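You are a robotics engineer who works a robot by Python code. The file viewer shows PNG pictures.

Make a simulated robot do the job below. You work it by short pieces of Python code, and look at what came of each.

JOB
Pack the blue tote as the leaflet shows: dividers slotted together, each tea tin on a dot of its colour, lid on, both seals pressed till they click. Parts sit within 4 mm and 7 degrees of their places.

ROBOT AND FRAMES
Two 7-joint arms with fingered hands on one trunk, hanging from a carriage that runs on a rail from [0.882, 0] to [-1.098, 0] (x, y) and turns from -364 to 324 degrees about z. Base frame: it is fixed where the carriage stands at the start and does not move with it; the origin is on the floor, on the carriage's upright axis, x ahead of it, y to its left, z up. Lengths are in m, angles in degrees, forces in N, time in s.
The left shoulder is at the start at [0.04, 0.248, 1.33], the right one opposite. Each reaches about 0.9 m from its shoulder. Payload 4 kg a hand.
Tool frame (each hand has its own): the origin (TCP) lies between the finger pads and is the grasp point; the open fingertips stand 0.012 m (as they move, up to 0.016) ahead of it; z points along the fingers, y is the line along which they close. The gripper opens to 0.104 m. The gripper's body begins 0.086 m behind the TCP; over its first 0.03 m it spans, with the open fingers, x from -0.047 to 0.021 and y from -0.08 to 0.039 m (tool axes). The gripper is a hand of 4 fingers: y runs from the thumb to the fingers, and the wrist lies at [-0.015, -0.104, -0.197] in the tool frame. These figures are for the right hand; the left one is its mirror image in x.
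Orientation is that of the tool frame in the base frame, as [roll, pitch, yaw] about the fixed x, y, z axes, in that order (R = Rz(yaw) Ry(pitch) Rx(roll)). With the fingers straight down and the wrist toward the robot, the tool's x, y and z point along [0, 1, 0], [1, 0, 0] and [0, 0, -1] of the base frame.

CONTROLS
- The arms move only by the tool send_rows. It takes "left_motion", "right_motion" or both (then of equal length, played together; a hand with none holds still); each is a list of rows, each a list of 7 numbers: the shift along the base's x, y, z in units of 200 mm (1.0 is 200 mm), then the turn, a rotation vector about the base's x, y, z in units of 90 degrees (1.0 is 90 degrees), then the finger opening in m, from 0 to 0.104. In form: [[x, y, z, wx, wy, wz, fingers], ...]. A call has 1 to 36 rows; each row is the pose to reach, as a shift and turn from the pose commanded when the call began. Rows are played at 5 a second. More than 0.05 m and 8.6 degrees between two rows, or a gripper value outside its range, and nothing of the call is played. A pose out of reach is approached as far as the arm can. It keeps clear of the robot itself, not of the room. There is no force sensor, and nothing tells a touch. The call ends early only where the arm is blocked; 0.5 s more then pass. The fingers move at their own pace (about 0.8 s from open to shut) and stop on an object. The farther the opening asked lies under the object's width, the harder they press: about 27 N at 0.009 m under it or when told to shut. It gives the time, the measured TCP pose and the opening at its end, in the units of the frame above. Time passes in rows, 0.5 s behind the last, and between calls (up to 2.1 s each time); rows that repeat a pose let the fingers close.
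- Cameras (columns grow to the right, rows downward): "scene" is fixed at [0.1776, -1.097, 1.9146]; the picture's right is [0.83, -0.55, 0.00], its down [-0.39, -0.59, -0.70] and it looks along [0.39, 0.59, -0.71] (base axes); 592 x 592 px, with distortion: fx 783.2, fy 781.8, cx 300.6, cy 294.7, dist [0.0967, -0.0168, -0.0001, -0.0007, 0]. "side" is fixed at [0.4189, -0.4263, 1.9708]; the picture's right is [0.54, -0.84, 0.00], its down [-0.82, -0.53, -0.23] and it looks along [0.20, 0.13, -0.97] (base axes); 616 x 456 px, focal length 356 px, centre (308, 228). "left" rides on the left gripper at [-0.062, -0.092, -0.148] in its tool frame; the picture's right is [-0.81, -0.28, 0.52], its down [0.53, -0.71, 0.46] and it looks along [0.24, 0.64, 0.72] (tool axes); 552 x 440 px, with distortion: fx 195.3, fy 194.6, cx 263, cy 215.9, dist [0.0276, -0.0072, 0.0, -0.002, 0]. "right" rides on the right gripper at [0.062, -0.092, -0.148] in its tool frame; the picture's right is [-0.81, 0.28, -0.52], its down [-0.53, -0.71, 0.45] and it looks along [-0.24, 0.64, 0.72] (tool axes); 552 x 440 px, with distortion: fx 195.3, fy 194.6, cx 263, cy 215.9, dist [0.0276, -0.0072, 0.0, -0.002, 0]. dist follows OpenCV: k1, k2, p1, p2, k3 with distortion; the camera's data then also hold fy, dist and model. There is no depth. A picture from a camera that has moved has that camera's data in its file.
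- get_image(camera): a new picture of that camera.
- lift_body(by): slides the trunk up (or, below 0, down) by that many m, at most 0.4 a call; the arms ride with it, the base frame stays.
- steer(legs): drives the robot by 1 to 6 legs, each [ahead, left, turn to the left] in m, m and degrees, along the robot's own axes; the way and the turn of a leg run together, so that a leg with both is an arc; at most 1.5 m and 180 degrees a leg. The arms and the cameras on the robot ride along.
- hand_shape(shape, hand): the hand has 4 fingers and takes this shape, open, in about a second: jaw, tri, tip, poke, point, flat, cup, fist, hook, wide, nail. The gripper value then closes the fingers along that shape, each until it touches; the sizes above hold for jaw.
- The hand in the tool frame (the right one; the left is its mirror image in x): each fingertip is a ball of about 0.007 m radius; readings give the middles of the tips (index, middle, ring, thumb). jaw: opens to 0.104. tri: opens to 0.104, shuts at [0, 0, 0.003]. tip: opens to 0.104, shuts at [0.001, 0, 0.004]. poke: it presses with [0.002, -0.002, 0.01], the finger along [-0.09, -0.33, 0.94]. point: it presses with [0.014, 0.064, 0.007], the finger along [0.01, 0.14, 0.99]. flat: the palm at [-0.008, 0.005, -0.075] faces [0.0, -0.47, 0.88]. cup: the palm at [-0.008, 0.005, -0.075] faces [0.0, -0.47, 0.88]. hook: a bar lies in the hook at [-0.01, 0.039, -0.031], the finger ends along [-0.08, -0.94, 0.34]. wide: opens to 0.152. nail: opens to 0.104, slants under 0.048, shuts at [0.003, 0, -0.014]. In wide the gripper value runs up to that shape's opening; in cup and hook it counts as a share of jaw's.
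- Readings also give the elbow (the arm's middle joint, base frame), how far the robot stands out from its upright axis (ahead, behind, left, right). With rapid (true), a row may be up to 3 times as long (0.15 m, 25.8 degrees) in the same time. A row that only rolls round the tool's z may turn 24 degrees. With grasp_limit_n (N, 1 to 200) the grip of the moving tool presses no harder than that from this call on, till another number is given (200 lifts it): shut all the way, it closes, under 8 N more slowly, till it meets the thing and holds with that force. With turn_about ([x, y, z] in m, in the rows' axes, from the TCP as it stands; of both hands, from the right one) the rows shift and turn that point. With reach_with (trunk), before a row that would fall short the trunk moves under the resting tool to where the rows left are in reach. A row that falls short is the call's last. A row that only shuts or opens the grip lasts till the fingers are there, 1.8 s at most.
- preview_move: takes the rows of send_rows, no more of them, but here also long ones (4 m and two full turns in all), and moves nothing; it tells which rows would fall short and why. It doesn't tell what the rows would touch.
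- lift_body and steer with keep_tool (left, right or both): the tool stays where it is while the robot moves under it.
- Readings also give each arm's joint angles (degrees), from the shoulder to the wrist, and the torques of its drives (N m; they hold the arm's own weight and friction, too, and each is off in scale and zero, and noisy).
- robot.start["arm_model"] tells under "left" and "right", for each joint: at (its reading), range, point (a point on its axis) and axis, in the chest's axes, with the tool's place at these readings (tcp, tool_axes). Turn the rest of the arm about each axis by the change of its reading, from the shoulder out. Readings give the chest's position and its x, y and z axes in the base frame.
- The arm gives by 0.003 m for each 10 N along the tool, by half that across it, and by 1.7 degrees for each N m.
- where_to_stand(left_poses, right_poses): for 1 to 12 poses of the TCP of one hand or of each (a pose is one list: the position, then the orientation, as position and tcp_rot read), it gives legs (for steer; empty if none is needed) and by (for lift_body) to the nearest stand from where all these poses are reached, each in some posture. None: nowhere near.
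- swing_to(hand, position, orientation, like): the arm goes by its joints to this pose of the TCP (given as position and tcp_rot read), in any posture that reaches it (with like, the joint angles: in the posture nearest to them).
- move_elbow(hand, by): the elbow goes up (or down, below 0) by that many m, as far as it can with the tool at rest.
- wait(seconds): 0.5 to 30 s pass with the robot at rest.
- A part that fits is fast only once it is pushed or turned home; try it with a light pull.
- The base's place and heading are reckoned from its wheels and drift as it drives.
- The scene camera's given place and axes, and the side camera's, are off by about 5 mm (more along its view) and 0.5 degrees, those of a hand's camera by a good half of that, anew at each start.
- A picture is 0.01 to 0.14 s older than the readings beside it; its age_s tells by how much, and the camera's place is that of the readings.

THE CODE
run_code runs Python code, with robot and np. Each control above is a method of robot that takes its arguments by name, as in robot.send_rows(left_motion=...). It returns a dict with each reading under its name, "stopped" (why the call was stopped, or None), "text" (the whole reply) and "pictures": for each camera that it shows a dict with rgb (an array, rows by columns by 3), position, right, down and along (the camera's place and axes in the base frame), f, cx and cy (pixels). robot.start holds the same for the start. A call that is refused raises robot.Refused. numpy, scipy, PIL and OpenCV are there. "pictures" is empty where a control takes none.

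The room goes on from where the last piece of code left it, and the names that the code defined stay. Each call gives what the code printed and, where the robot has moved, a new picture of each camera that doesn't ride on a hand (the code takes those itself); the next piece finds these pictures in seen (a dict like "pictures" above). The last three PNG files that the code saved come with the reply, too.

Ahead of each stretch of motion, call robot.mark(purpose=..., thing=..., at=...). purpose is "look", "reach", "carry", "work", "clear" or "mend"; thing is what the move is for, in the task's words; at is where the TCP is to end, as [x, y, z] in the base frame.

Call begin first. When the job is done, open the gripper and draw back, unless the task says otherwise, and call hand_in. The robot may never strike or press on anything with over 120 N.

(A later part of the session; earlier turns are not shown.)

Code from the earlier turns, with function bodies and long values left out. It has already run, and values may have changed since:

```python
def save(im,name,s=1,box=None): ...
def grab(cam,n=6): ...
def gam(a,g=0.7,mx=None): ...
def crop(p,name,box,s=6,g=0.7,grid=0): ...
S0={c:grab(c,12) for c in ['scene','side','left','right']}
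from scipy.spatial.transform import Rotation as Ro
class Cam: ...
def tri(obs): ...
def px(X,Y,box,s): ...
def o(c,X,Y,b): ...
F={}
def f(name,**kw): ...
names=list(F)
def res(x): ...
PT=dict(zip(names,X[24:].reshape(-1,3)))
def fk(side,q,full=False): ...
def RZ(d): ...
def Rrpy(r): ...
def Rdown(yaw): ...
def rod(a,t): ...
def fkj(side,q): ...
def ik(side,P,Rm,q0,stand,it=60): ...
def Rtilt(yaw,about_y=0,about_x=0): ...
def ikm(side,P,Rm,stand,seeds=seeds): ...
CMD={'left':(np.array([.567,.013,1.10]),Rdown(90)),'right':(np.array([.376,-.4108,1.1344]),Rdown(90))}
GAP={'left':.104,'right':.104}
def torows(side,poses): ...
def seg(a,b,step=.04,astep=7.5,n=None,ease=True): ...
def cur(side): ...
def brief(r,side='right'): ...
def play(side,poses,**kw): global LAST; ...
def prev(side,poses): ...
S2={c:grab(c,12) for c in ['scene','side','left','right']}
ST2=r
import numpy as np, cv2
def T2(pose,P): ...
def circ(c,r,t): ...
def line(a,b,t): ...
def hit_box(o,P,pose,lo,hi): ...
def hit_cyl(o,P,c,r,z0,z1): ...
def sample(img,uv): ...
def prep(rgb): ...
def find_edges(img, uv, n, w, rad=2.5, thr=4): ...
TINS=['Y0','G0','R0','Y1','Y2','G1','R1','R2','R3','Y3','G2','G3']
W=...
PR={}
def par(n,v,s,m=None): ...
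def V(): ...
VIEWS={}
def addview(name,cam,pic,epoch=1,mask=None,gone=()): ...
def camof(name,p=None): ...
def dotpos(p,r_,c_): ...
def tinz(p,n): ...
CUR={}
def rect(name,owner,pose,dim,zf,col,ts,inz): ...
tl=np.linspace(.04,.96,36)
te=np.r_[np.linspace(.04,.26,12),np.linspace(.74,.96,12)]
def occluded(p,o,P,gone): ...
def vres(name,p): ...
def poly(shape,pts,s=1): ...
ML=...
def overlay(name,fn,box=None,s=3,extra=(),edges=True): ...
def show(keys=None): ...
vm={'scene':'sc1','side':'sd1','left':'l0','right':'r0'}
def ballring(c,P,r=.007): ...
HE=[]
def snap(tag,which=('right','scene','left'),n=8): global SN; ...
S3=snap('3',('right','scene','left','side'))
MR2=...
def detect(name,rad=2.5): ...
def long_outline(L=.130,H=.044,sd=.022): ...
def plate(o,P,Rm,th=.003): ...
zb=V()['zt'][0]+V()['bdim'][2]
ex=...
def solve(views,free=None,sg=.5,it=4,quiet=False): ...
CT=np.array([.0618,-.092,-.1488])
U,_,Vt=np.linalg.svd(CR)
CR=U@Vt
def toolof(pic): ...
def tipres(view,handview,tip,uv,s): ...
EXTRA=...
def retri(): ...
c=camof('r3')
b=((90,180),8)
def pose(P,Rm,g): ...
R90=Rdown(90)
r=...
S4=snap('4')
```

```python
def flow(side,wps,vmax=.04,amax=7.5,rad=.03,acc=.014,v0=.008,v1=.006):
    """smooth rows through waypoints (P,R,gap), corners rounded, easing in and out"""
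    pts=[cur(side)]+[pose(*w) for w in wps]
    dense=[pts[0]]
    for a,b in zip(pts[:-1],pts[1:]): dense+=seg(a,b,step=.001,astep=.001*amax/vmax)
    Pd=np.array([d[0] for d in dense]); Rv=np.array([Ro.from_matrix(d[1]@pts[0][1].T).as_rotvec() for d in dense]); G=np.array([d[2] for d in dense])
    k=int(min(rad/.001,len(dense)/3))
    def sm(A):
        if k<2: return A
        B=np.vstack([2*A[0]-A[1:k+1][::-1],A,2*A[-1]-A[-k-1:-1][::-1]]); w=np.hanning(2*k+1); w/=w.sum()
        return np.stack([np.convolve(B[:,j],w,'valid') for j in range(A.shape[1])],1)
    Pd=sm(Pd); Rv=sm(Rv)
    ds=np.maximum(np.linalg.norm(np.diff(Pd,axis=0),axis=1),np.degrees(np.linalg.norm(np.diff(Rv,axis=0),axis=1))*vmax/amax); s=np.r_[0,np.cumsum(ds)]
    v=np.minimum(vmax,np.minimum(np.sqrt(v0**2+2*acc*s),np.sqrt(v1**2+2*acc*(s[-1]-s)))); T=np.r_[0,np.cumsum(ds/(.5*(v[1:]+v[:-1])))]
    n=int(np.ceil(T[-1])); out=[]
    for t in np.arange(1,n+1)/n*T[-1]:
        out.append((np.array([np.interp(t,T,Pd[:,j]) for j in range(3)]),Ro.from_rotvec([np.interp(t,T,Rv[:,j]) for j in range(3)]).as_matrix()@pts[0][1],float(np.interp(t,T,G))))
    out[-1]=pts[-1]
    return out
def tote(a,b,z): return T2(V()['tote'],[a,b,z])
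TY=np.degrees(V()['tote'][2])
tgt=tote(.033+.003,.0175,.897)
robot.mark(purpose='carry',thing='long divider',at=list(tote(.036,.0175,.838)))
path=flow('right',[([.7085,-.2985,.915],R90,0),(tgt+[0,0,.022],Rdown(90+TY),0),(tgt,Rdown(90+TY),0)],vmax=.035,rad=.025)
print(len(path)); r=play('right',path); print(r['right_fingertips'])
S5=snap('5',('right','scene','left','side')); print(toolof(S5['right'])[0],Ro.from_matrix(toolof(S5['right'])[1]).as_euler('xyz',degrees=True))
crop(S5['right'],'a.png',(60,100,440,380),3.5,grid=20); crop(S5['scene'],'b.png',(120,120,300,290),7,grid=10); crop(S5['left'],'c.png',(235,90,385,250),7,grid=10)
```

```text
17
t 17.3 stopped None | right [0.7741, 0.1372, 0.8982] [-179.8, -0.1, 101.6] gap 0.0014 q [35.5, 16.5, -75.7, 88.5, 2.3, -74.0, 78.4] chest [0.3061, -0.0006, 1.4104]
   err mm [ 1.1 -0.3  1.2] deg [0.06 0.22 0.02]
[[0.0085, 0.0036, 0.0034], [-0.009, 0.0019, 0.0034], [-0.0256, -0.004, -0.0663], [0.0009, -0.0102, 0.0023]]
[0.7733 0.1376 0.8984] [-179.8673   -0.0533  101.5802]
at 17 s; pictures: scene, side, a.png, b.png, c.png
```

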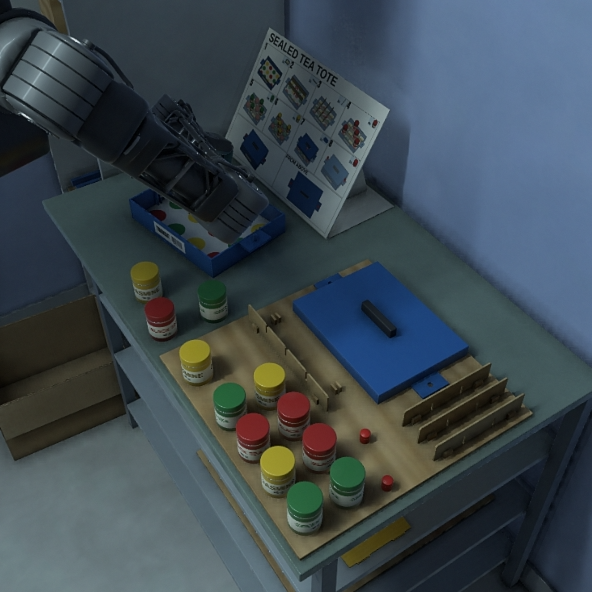

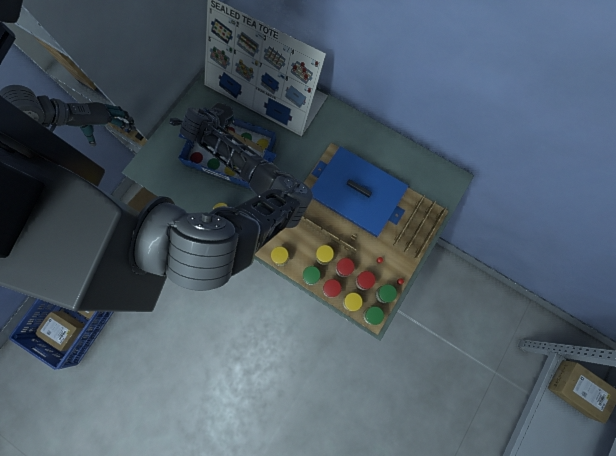

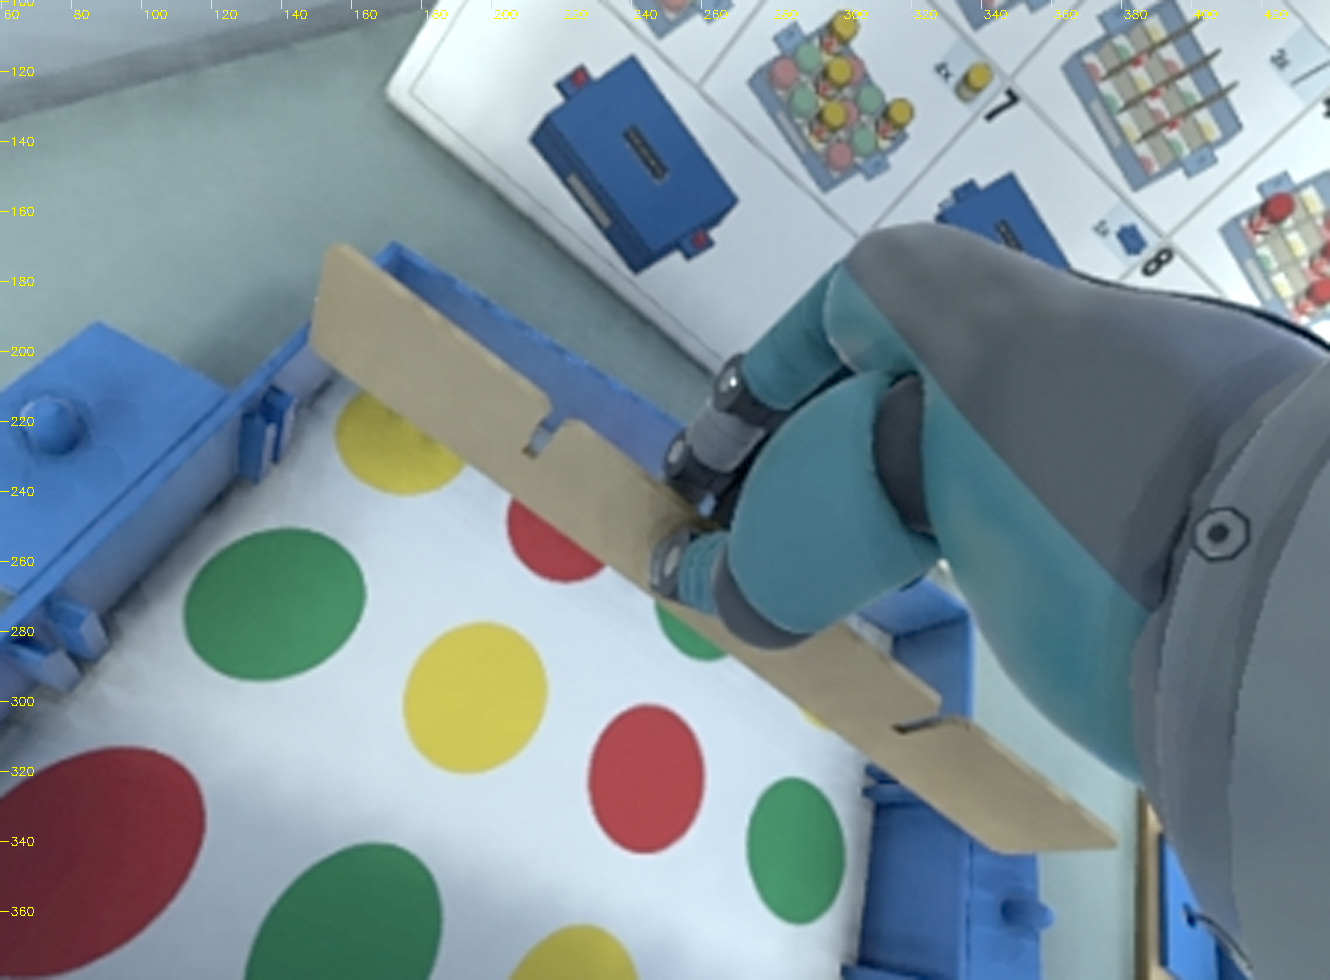

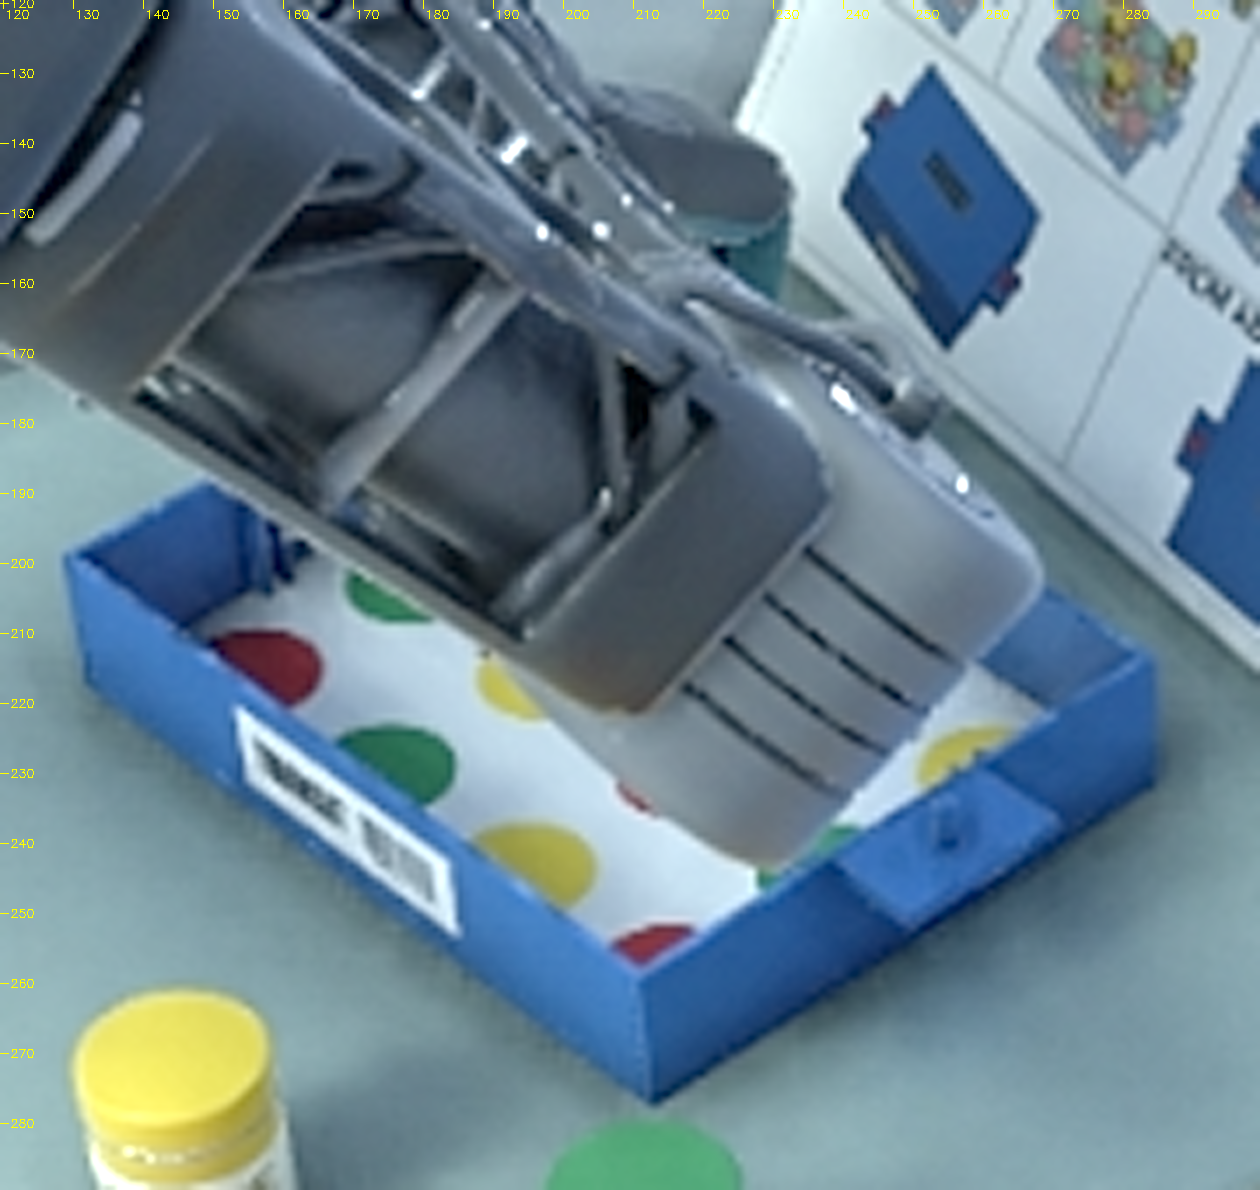

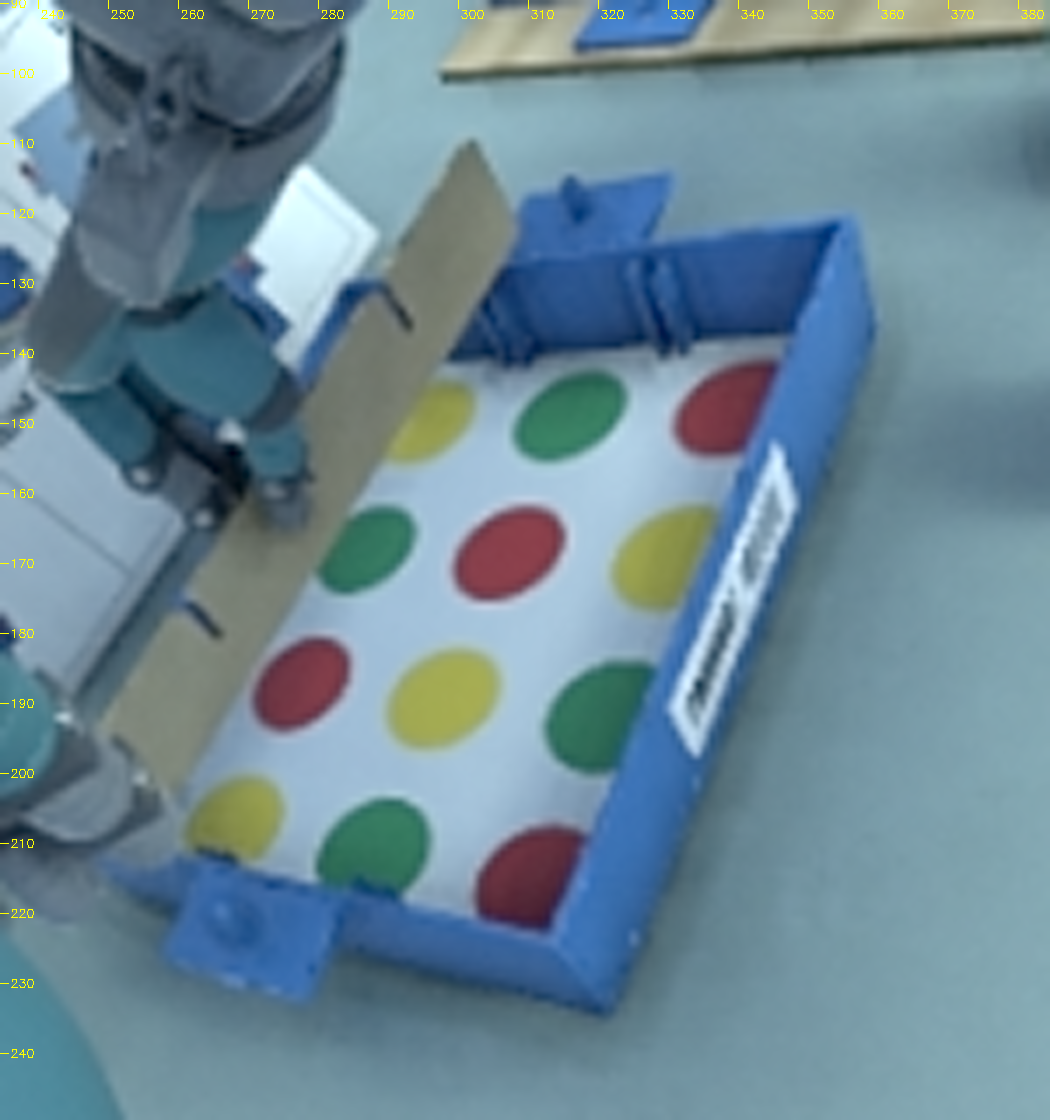

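```python
MR3=poly((440,552),[(1104,325),(1000,335),(885,385),(740,340),(640,315),(590,340),(520,400),(485,450),(478,540),(490,560),(570,585),(660,545),(765,660),(830,800),(900,880),(1104,880)],2)
def hullmask(c,P,grow=3,shape=(440,552)):
    uv=c.proj(P); m=np.zeros(shape,np.uint8); cv2.fillConvexPoly(m,cv2.convexHull(np.round(uv).astype(np.int32)),1)
    return cv2.dilate(m,np.ones((2*grow+1,2*grow+1),np.uint8))>0
mdiv=poly((440,552),[(150,165),(165,165),(385,340),(385,347),(340,347),(143,200)])
addview('r5','right',S5['right'],1,MR3|mdiv,gone=['LB']); addview('r4','right',S4['right'],1,MR3)
addview('l5','left',S5['left'],1,ML|poly((440,552),[(0,0),(300,0),(312,122),(262,205),(240,205),(0,205)]),gone=['LB','lid','board'])
for k in PR:
    if k[:2]=='n_': PR[k]['s']=np.array([.0003]*3+[.0006]*3)
for rad in (3,1.5):
    for vn in('r5','r4','l5'): detect(vn,rad)
    solve(list(VIEWS),it=3)
show(['c_scene','c_left','c_right','e0','tote','pitch','zt','floor','tdim','lid','ldim','bdim','tin','n_r3','n_r4','n_r5','n_l5'])
# plate pose fit
def plate_edges(L,H,ch=.003):
    # (a,b,outward normal) in (y,z)
    E=[((-L+.006,0),(L-.006,0),(0,-1),40),((L,.005),(L,H-.006),(1,0),10),((-L,.005),(-L,H-.006),(-1,0),10)]
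    return E
def obj_fit(views,x0,edgesfn,dims,sig6,dsig,w=(1,0,-1),rads=(4,2,1.2),th=.003,masks=None,verbose=True):
    """x=[pos(3),rotvec(3)] of the plate's bottom centre; dims may be fitted too"""
    x=np.r_[x0,dims]; m=x.copy(); s=np.r_[sig6,dsig]; cs={v:camof(v) for v in views}
    def pts(x,k,t,face):
        a,b,nn,N=edgesfn(*x[6:])[k]; yz=line(a,b,t); return np.c_[np.full(len(t),face*th/2),yz]@Ro.from_rotvec(x[3:6]).as_matrix().T+x[:3]
    for rad in rads:
        obs=[]; Rm=Ro.from_rotvec(x[3:6]).as_matrix()
        for v in views:
            c=cs[v]; near=np.sign((c.t-x[:3])@Rm[:,0]); Hh,Ww=VIEWS[v]['img'].shape[:2]
            for k,(a,b,nn,N) in enumerate(edgesfn(*x[6:])):
                t=np.linspace(0,1,N); mo=Rm@np.r_[0,nn]; P=pts(x,k,t,0)
                face=-near if (c.t-P.mean(0))@mo>0 else near
                P=pts(x,k,t,face); uv=c.proj(P); tg=c.proj(pts(x,k,t+1e-3,face))-uv; n=np.stack([tg[:,1],-tg[:,0]],1); n/=np.linalg.norm(n,axis=1)[:,None]
                n*=np.sign(((c.proj(P+mo*1e-4)-uv)*n).sum(1))[:,None]
                ok=(uv[:,0]>5)&(uv[:,0]<Ww-6)&(uv[:,1]>5)&(uv[:,1]<Hh-6)&(((P-c.t)@c.R)[:,2]>.03)
                if masks and masks.get(v) is not None:
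                    ui=np.clip(np.round(uv).astype(int),0,[Ww-1,Hh-1]); ok&=~masks[v][ui[:,1],ui[:,0]]
                if not ok.any(): continue
                e,kk,g=find_edges(VIEWS[v]['img'],uv[ok],n[ok],w,rad)
                if kk.sum()>=2:
                    kk&=g>.3*np.percentile(g[kk],80); obs.append((v,k,t[ok][kk],face,e[kk],n[ok][kk]))
        def rr(x): return np.concatenate([((cs[v].proj(pts(x,k,t,f_))-e)*n).sum(1)/.3 for v,k,t,f_,e,n in obs])
        for _ in range(5):
            r0=rr(x); J=np.stack([(rr(x+np.eye(len(x))[j]*1e-6)-r0)/1e-6 for j in range(len(x))],1); ww=1/(1+(r0/max(1,1.5*np.median(abs(r0))))**2)
            Hs=J.T@(J*ww[:,None])+np.diag(1/s**2); x=x-np.linalg.solve(Hs,J.T@(ww*r0)+(x-m)/s**2)
    if verbose:
        print('edges',[(v,k,len(t),round(float(np.median(((cs[v].proj(pts(x,k,t,f_))-e)*n).sum(1))),2)) for v,k,t,f_,e,n in obs])
        print('sd',np.round(np.sqrt(np.diag(np.linalg.inv(Hs)))*1000,2),'dims',x[6:]*1000)
    return x
def long_edges(L,H):
    E=plate_edges(L,H)
    for a,b in((-L+.006,-.073),(-.059,-.007),(.007,.059),(.073,L-.006)): E.append(((a,H),(b,H),(0,1),10))
    return E
def intote(P,Rm):
    t=V()['tote']; Rt=RZ(np.degrees(t[2])); return Rt.T@(P-[t[0],t[1],0]),Ro.from_matrix(Rt.T@Rm).as_euler('xyz',degrees=True)
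Pt,Rt=toolof(S5['right'])
Rg=RZ(TY-5.5); x0=np.r_[Pt+Rg@[-.003,-.0178,-.0328],Ro.from_matrix(Rg).as_rotvec()]
MLH=ML|poly((440,552),[(0,0),(290,0),(286,112),(275,135),(281,150),(281,168),(262,170),(240,160),(0,205)])
x=obj_fit(['r5','l5'],x0,long_edges,[.130,.043],[.005]*3+[.1]*3,[.003,.003],masks={'r5':MR3,'l5':MLH},rads=(6,3,1.5,1.2))
Rm=Ro.from_rotvec(x[3:6]).as_matrix(); print('in tote',intote(x[:3],Rm))
ex=plate(long_outline(*x[6:]),x[:3],Rm)
overlay('r5','a.png',(50,150,400,400),4,extra=ex); overlay('l5','b.png',(235,90,385,250),7,extra=ex,edges=False); overlay('r5','c.png',(30,170,170,320),8,edges=False)
```

```text
{'sc1': (739, 0.07), 'sd1': (815, 0.1), 'l0': (412, 0.07), 'l1': (303, 0.1), 'r0': (568, 0.08), 'l2': (533, 0.09), 'r2': (381, 0.09), 'r3': (100, 0.07), 'r5': (291, 0.1), 'r4': (96, 0.09), 'l5': (373, 0.08)}
{'sc1': (739, 0.07), 'sd1': (815, 0.1), 'l0': (412, 0.07), 'l1': (303, 0.09), 'r0': (568, 0.08), 'l2': (533, 0.09), 'r2': (381, 0.09), 'r3': (100, 0.08), 'r5': (287, 0.1), 'r4': (97, 0.09), 'l5': (372, 0.08)}
c_scene [ 1.1   0.3   2.95  3.09  3.71 -2.07] [1.34 1.13 1.3  0.72 0.75 0.75]
c_left [-0.38  1.13 -0.54  1.14  3.94  2.1 ] [0.57 0.52 0.89 0.72 0.75 0.69]
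c_right [ 3.14  0.79 -1.27 -0.72  1.08 -0.57] [0.37 0.36 0.91 0.7  0.64 0.69]
e0 [ 0.2  -1.15  1.63] [0.37 0.5  0.62]
tote [741.28 113.44 203.42] [0.59 0.38 0.85]
pitch [66.05] [0.06]
zt [801.72] [0.83]
floor [4.27] [0.2]
tdim [102.72 135.34  51.72] [0.13 0.16 0.29]
lid [ 852.7  -347.05    0.57] [0.75 0.44 1.03]
ldim [102.58 135.62  26.18] [0.16 0.15 0.28]
bdim [241.07 234.4    8.19] [8.88 0.24 0.16]
tin [26.24 66.2 ] [0.07 0.23]
n_r3 [-0.39 -0.89 -0.32  0.77 -0.42  0.24] [0.21 0.21 0.23 0.52 0.53 0.52]
n_r4 [-0.    0.06 -0.03  0.2  -0.45 -0.08] [0.21 0.21 0.23 0.5  0.51 0.52]
n_r5 [-0.08  0.29  0.44 -0.01  0.19  0.09] [0.25 0.24 0.24 0.54 0.52 0.5 ]
n_l5 [ 0.09 -0.03  0.04  0.05  0.01  0.37] [0.25 0.25 0.25 0.47 0.48 0.47]
edges [('r5', 0, 20, 0.01), ('r5', 1, 10, 0.01), ('r5', 2, 10, -0.07), ('r5', 3, 10, -0.03), ('r5', 4, 5, -0.2), ('r5', 5, 3, 0.01), ('r5', 6, 10, -0.01), ('l5', 0, 28, -0.03), ('l5', 2, 10, 0.13), ('l5', 3, 10, 0.1), ('l5', 4, 6, -0.03), ('l5', 5, 2, 0.45), ('l5', 6, 6, 0.04)]
sd [0.25 0.26 0.41 3.1  6.18 2.24 0.27 0.37] dims [131.1451  43.5151]
in tote (array([ 0.0299, -0.0012,  0.8649]), array([-1.6766,  2.9677, -8.4723]))
at 17 s; pictures: a.png, b.png, c.png
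```

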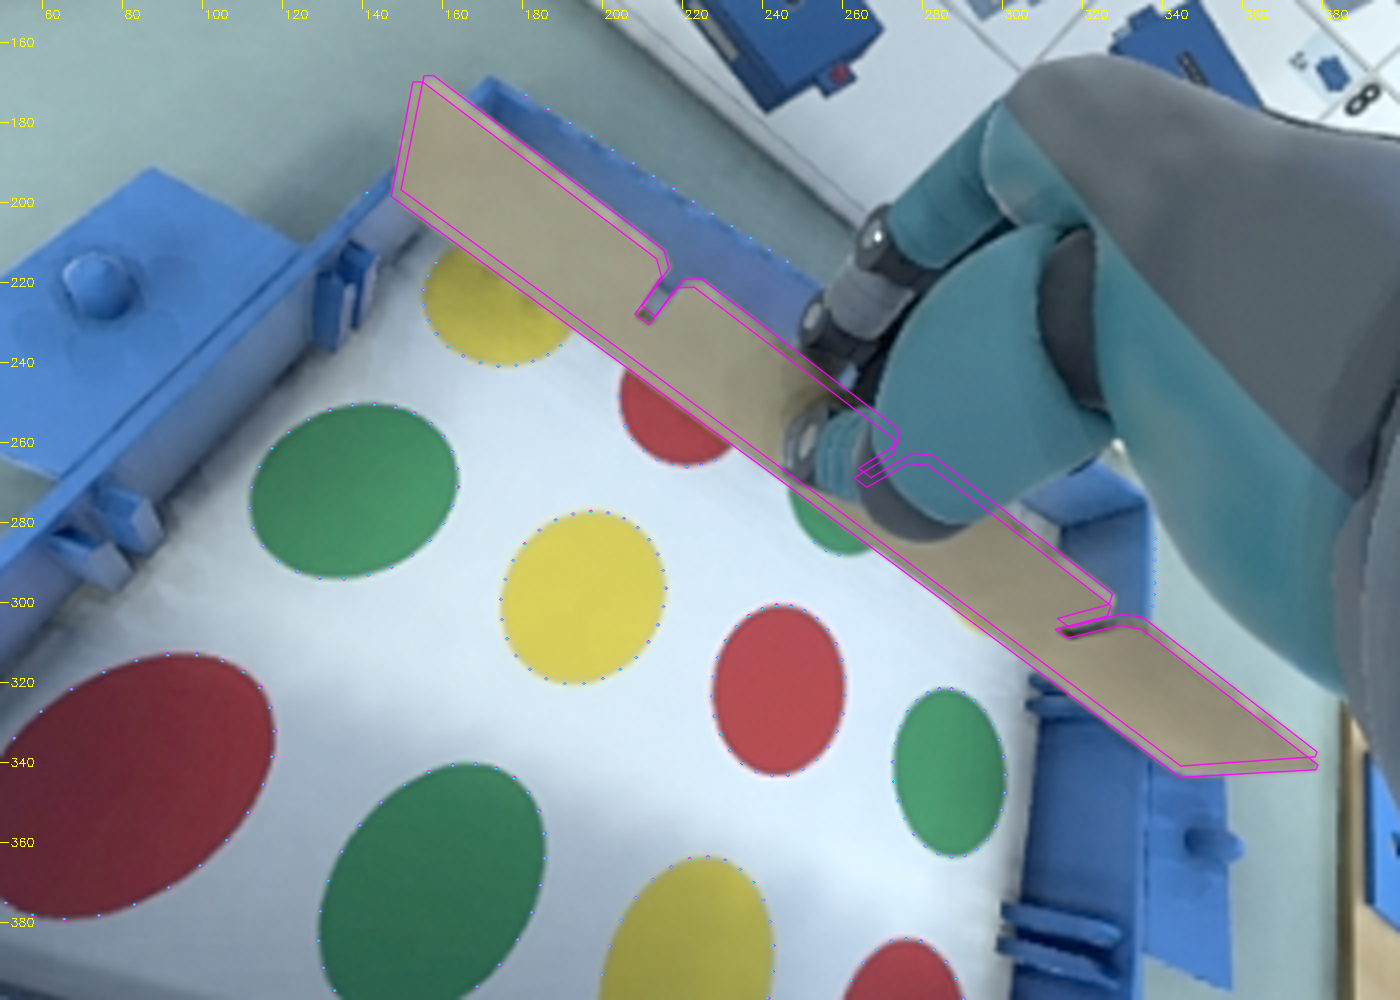

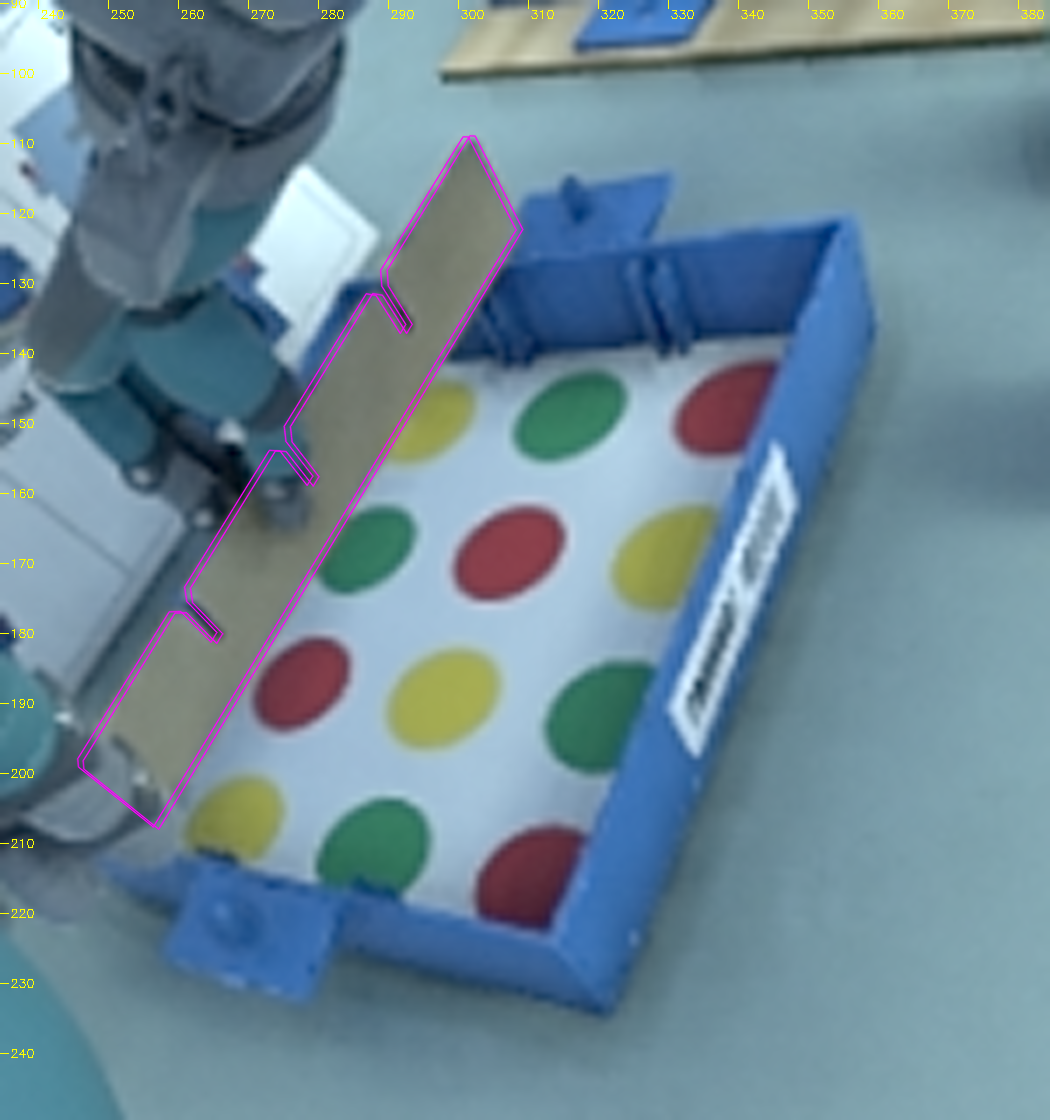

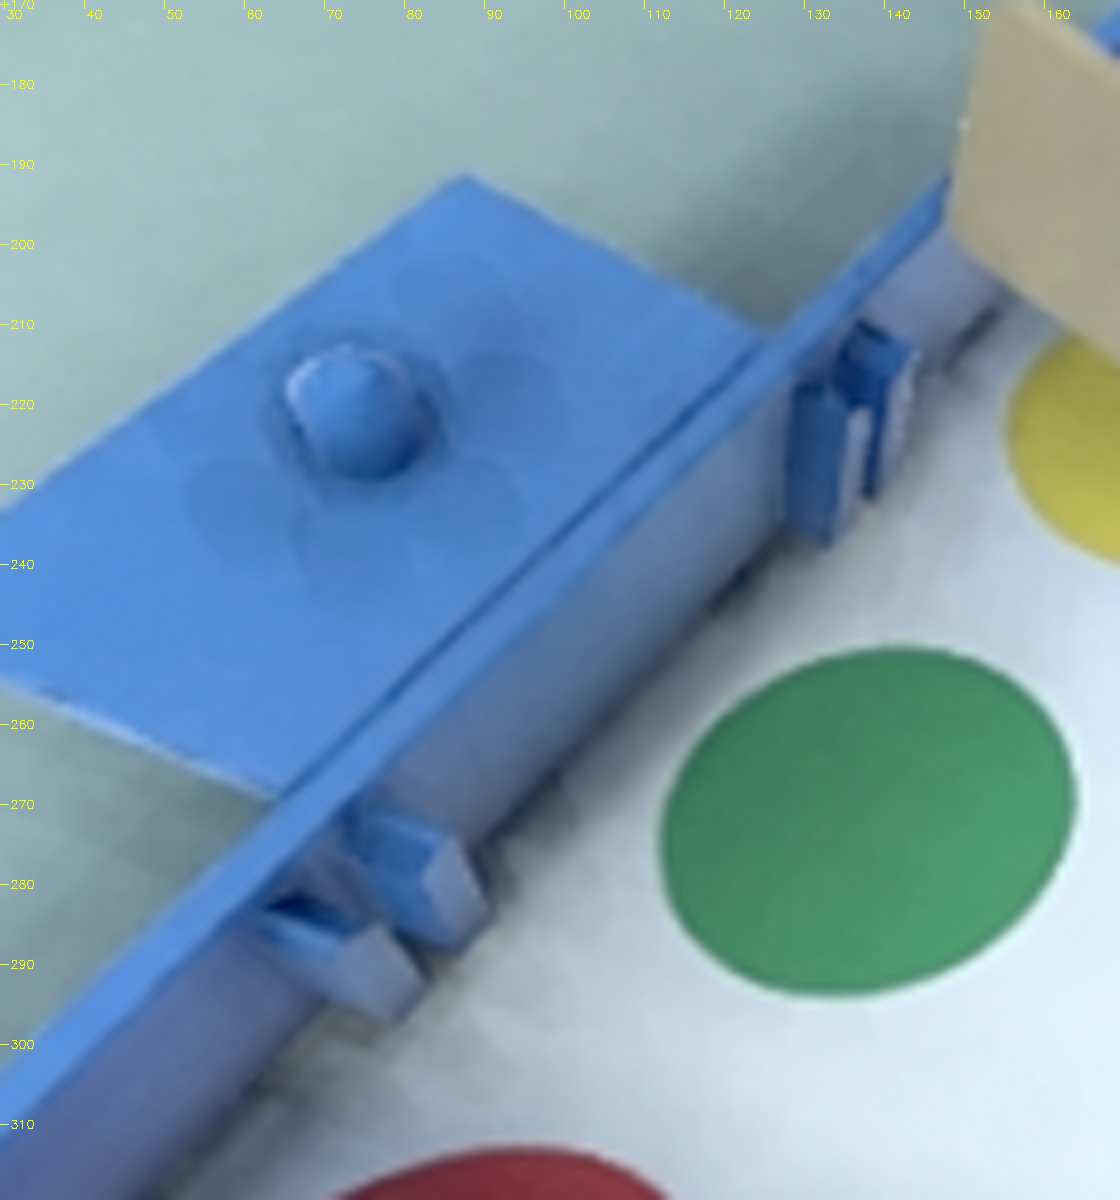

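```python
def retarget(Po,Ro_,Pt_,Rt_,gap=None,side='right'):
    """commanded pose that takes the held thing from pose (Po,Ro_) to (Pt_,Rt_)"""
    D=Rt_@Ro_.T; P,Rm=CMD[side]
    return (Pt_+D@(P-Po),D@Rm,GAP[side] if gap is None else gap)
TY=np.degrees(V()['tote'][2]); LD=x[6:].copy()
w=retarget(x[:3],Rm,tote(.033,0,.858),RZ(TY))
path=seg(cur('right'),w,n=4)+[w]
r=play('right',path); print(r['right_fingertips'])
def look(tag,maskr,maskl,gone,goneL=('lid','board'),left=True):
    S=snap(tag,('right','left') if left else ('right',))
    addview('r'+tag,'right',S['right'],1,maskr,gone=gone); vs=['r'+tag]
    if left: addview('l'+tag,'left',S['left'],1,maskl,gone=list(gone)+list(goneL)); vs.append('l'+tag)
    for v in vs: PR['n_'+v]['s']=np.array([.0006]*3+[.001]*3)
    for rad in (3,1.5):
        for v in vs: detect(v,rad)
        solve(vs,free=['n_'+v for v in vs],it=3,quiet=rad==3)
    for v in vs: print(v,np.round(PR['n_'+v]['v']*1000,2))
    return S
ML5=VIEWS['l5']['mask']|poly((440,552),[(300,105),(312,125),(265,212),(240,205)])
S6=look('6',MR3|mdiv,ML5,['LB'])
def fitlong(tag,P0,R0,rads=(3,1.5,1.2),th=.003):
    x=obj_fit(['r'+tag,'l'+tag],np.r_[P0,Ro.from_matrix(R0).as_rotvec()],long_edges,LD,[.004]*3+[.06]*3,[.0002,.0003],masks={'r'+tag:MR3,'l'+tag:MLH},rads=rads)
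    Rm=Ro.from_rotvec(x[3:6]).as_matrix(); print('in tote',intote(x[:3],Rm))
    print('ends',[np.round(intote(x[:3]+Rm@[0,s_*x[6],0],Rm)[0]*1000,1) for s_ in(1,-1)])
    return x,Rm
x,Rm=fitlong('6',tote(.033,0,.858),RZ(TY))
def ribs(zt=.846):
    out=[]
    for a in(-.033,.033):
        for s_ in(-1,1):
            for d in(-.002,.002): out.append((np.array([tote(a+d,s_*.1323,zt),tote(a+d,s_*.126,zt),tote(a+d,s_*.126,.806)]),(255,255,0)))
    return out
ex=plate(long_outline(*x[6:]),x[:3],Rm)+ribs()
overlay('r6','a.png',(30,160,190,320),8,extra=ex,edges=False); overlay('r6','b.png',(270,260,410,410),8,extra=ex,edges=False); overlay('l6','c.png',(235,100,385,250),7,extra=ex,edges=False)
```

```text
t 18.6 stopped None | right [0.7713, 0.1391, 0.8912] [176.8, -1.3, 110.2] gap 0.0023 q [35.3, 19.8, -77.8, 90.2, 0.4, -65.6, 75.2] chest [0.3061, -0.0006, 1.4104]
   err mm [-0.3  1.   0.4] deg [0.08 0.01 0.15]
[[0.0085, 0.0036, 0.0034], [-0.0114, 0.0015, 0.0039], [-0.0256, -0.004, -0.0663], [0.0016, -0.0087, 0.0022]]
{'r6': (275, 0.11), 'l6': (348, 0.08)}
r6 [ 0.89 -1.19 -0.07 -0.    0.91 -0.26]
l6 [ 0.15 -0.18  0.08  0.11  0.06  0.46]
edges [('r6', 0, 16, -0.05), ('r6', 1, 10, 0.02), ('r6', 2, 10, -0.04), ('r6', 3, 10, 0.02), ('r6', 4, 5, -0.11), ('r6', 5, 3, 0.02), ('r6', 6, 10, 0.02), ('l6', 0, 24, -0.02), ('l6', 2, 10, 0.17), ('l6', 3, 10, -0.05), ('l6', 4, 6, -0.06), ('l6', 5, 3, 0.0), ('l6', 6, 7, -0.0)]
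sd [0.2  0.33 0.35 3.98 4.63 2.93 0.18 0.25] dims [131.0471  43.6967]
in tote (array([ 0.0331, -0.0006,  0.8576]), array([-0.2802,  0.0958,  0.1308]))
ends [array([ 32.8, 130.4, 856.9]), array([  33.4, -131.7,  858.2])]
at 19 s; pictures: scene, side, a.png, b.png, c.png
```

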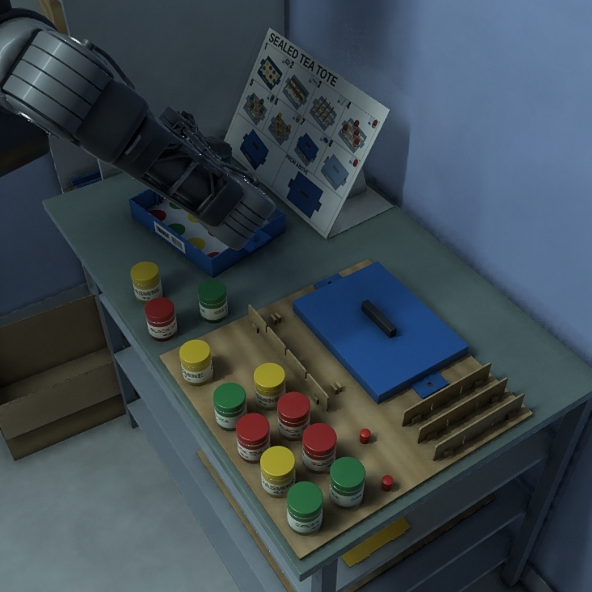

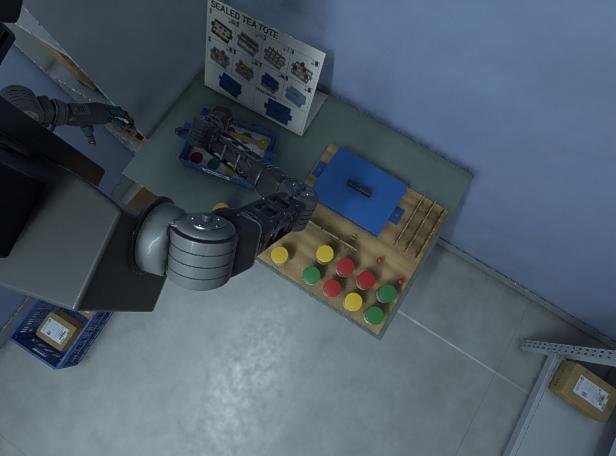

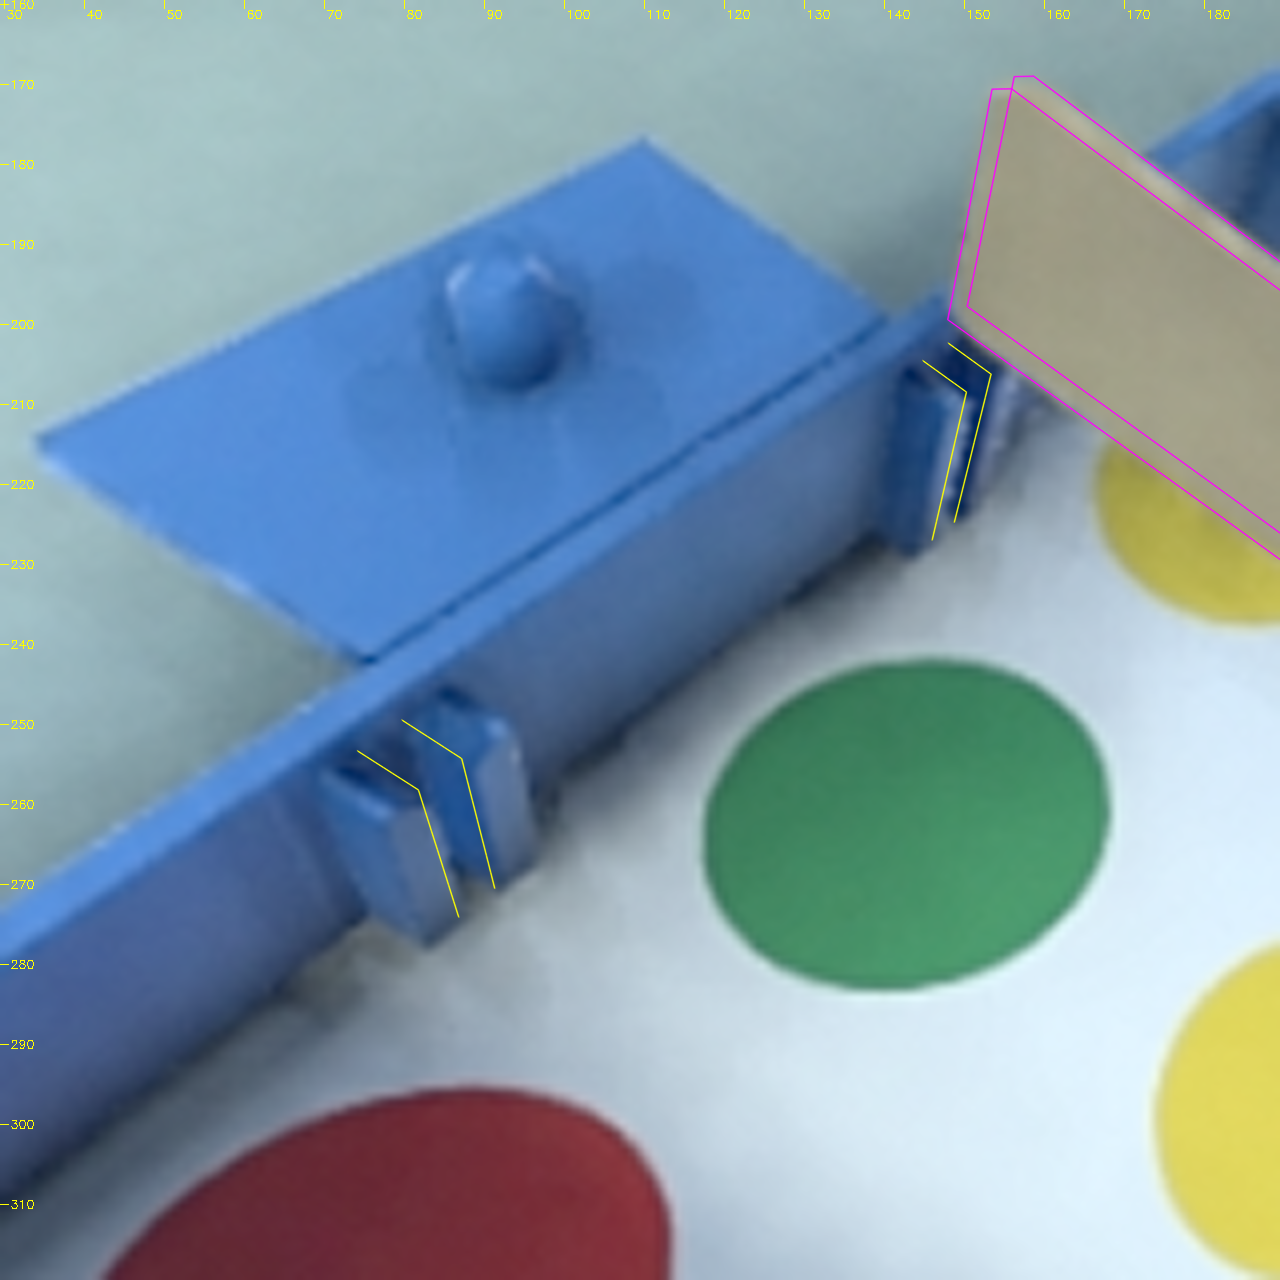

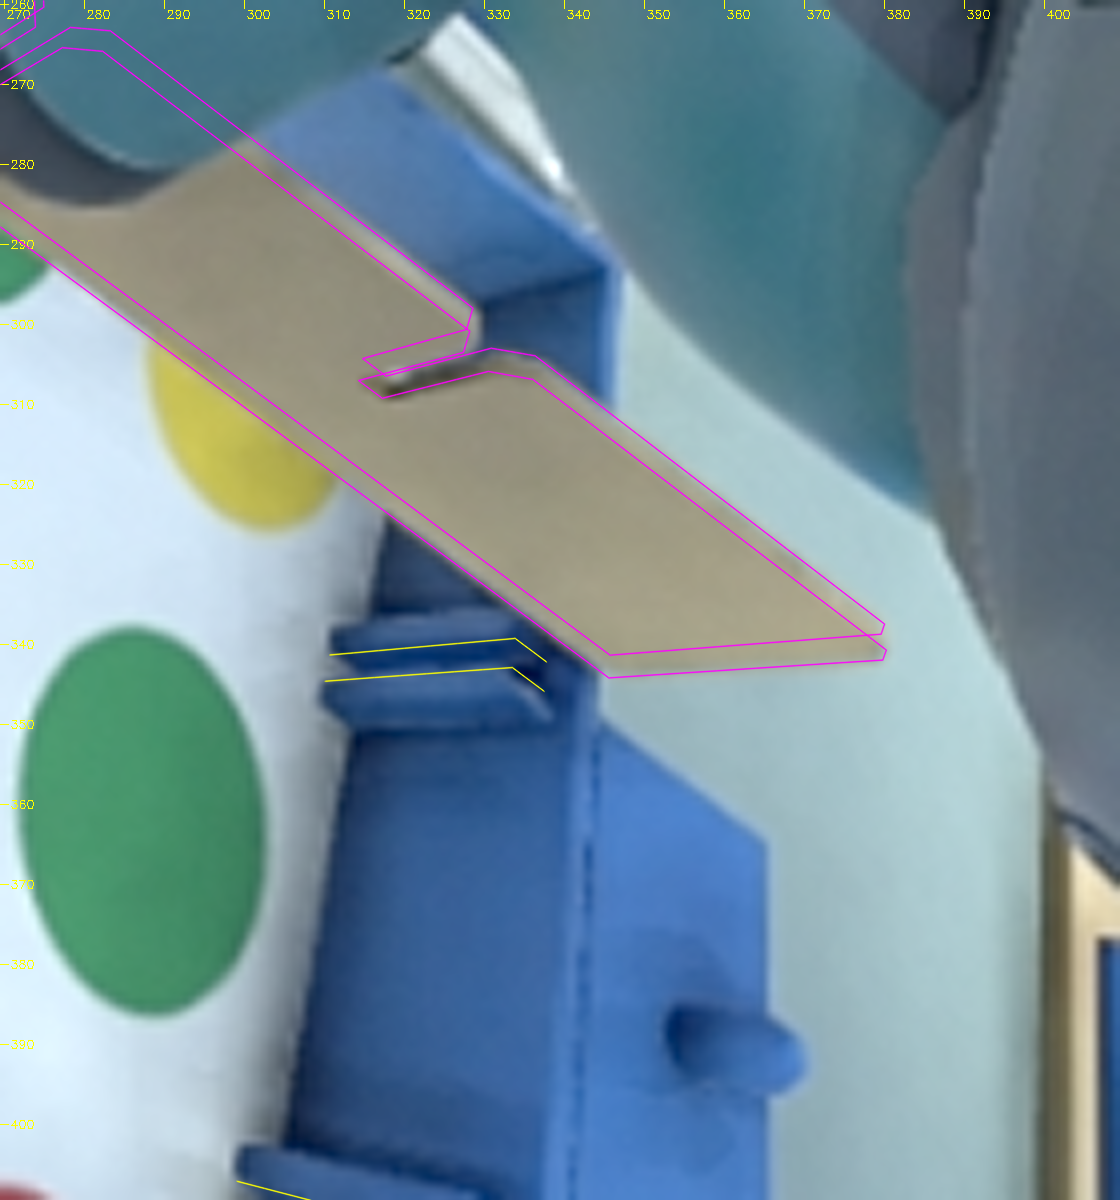

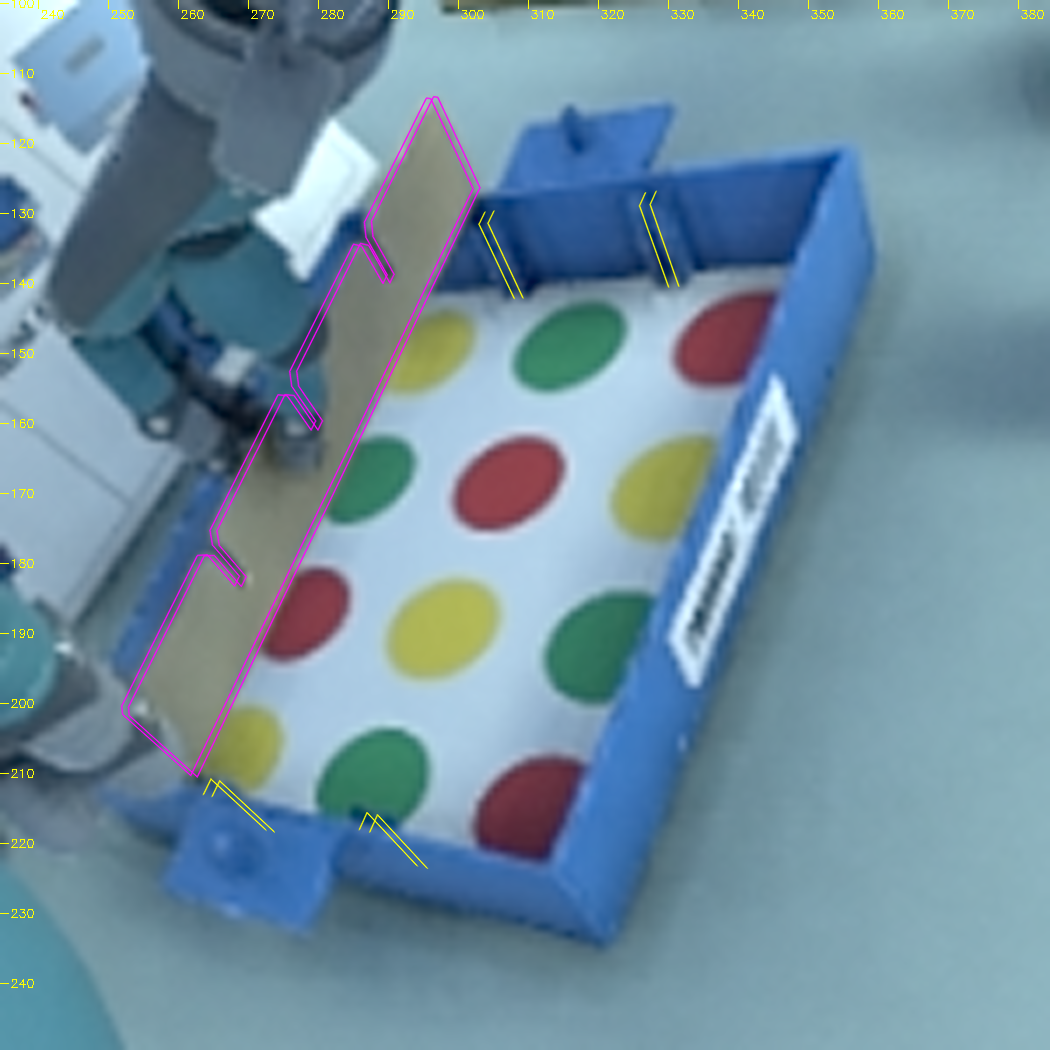

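```python
w=retarget(x[:3],Rm,tote(.033,0,.8565),RZ(TY))
def down(w,dzs,gap=None): return [(w[0]+[0,0,-d],w[1],w[2] if gap is None else gap) for d in dzs]
r=play('right',[w]+down(w,[.002,.005,.009,.013,.017])); print(r['right_fingertips'])
mdiv2=poly((440,552),[(150,165),(165,165),(385,340),(385,347),(340,347),(143,200)])
S7=look('7',MR3|mdiv2,ML5|poly((440,552),[(295,110),(312,140),(275,222),(250,210)]),['LB'])
x,Rm=fitlong('7',tote(.033,0,.8395),RZ(TY))
ex=plate(long_outline(*x[6:]),x[:3],Rm)
overlay('r7','a.png',(50,140,410,400),3.5,edges=False); overlay('l7','c.png',(235,100,385,250),7,extra=ex,edges=False)
```

```text
t 20.1 stopped None | right [0.7712, 0.1386, 0.8714] [176.9, -1.2, 110.1] gap 0.0018 q [34.3, 18.7, -78.1, 86.9, -1.0, -63.3, 76.0] chest [0.3061, -0.0005, 1.4104]
   err mm [-0.1  0.  -1.4] deg [-0.35  0.1   0.19]
[[0.0092, 0.0036, 0.0037], [-0.0091, 0.0015, 0.0024], [-0.0256, -0.004, -0.0663], [-0.0008, -0.0103, 0.0019]]
{'r7': (227, 0.12), 'l7': (301, 0.08)}
r7 [-0.98  0.27 -0.14 -0.53 -0.68  0.13]
l7 [ 0.12 -0.09  0.03 -0.04 -0.01  0.47]
edges [('r7', 0, 26, 0.04), ('r7', 1, 10, -0.04), ('r7', 2, 10, -0.06), ('r7', 3, 7, -0.05), ('r7', 4, 4, -0.05), ('r7', 5, 4, 0.07), ('r7', 6, 7, 0.01), ('l7', 0, 27, -0.09), ('l7', 1, 5, -0.18), ('l7', 2, 10, 0.13), ('l7', 3, 10, 0.1), ('l7', 4, 5, 0.01), ('l7', 5, 6, -0.01), ('l7', 6, 7, -0.05)]
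sd [0.18 0.25 0.31 3.18 4.7  2.18 0.19 0.25] dims [131.146  43.661]
in tote (array([ 0.0318, -0.0011,  0.8401]), array([-3.6343,  2.4568,  2.5566]))
ends [array([ 25.6, 129.6, 831.8]), array([  38. , -131.9,  848.4])]
at 20 s; pictures: scene, side, a.png, c.png
```

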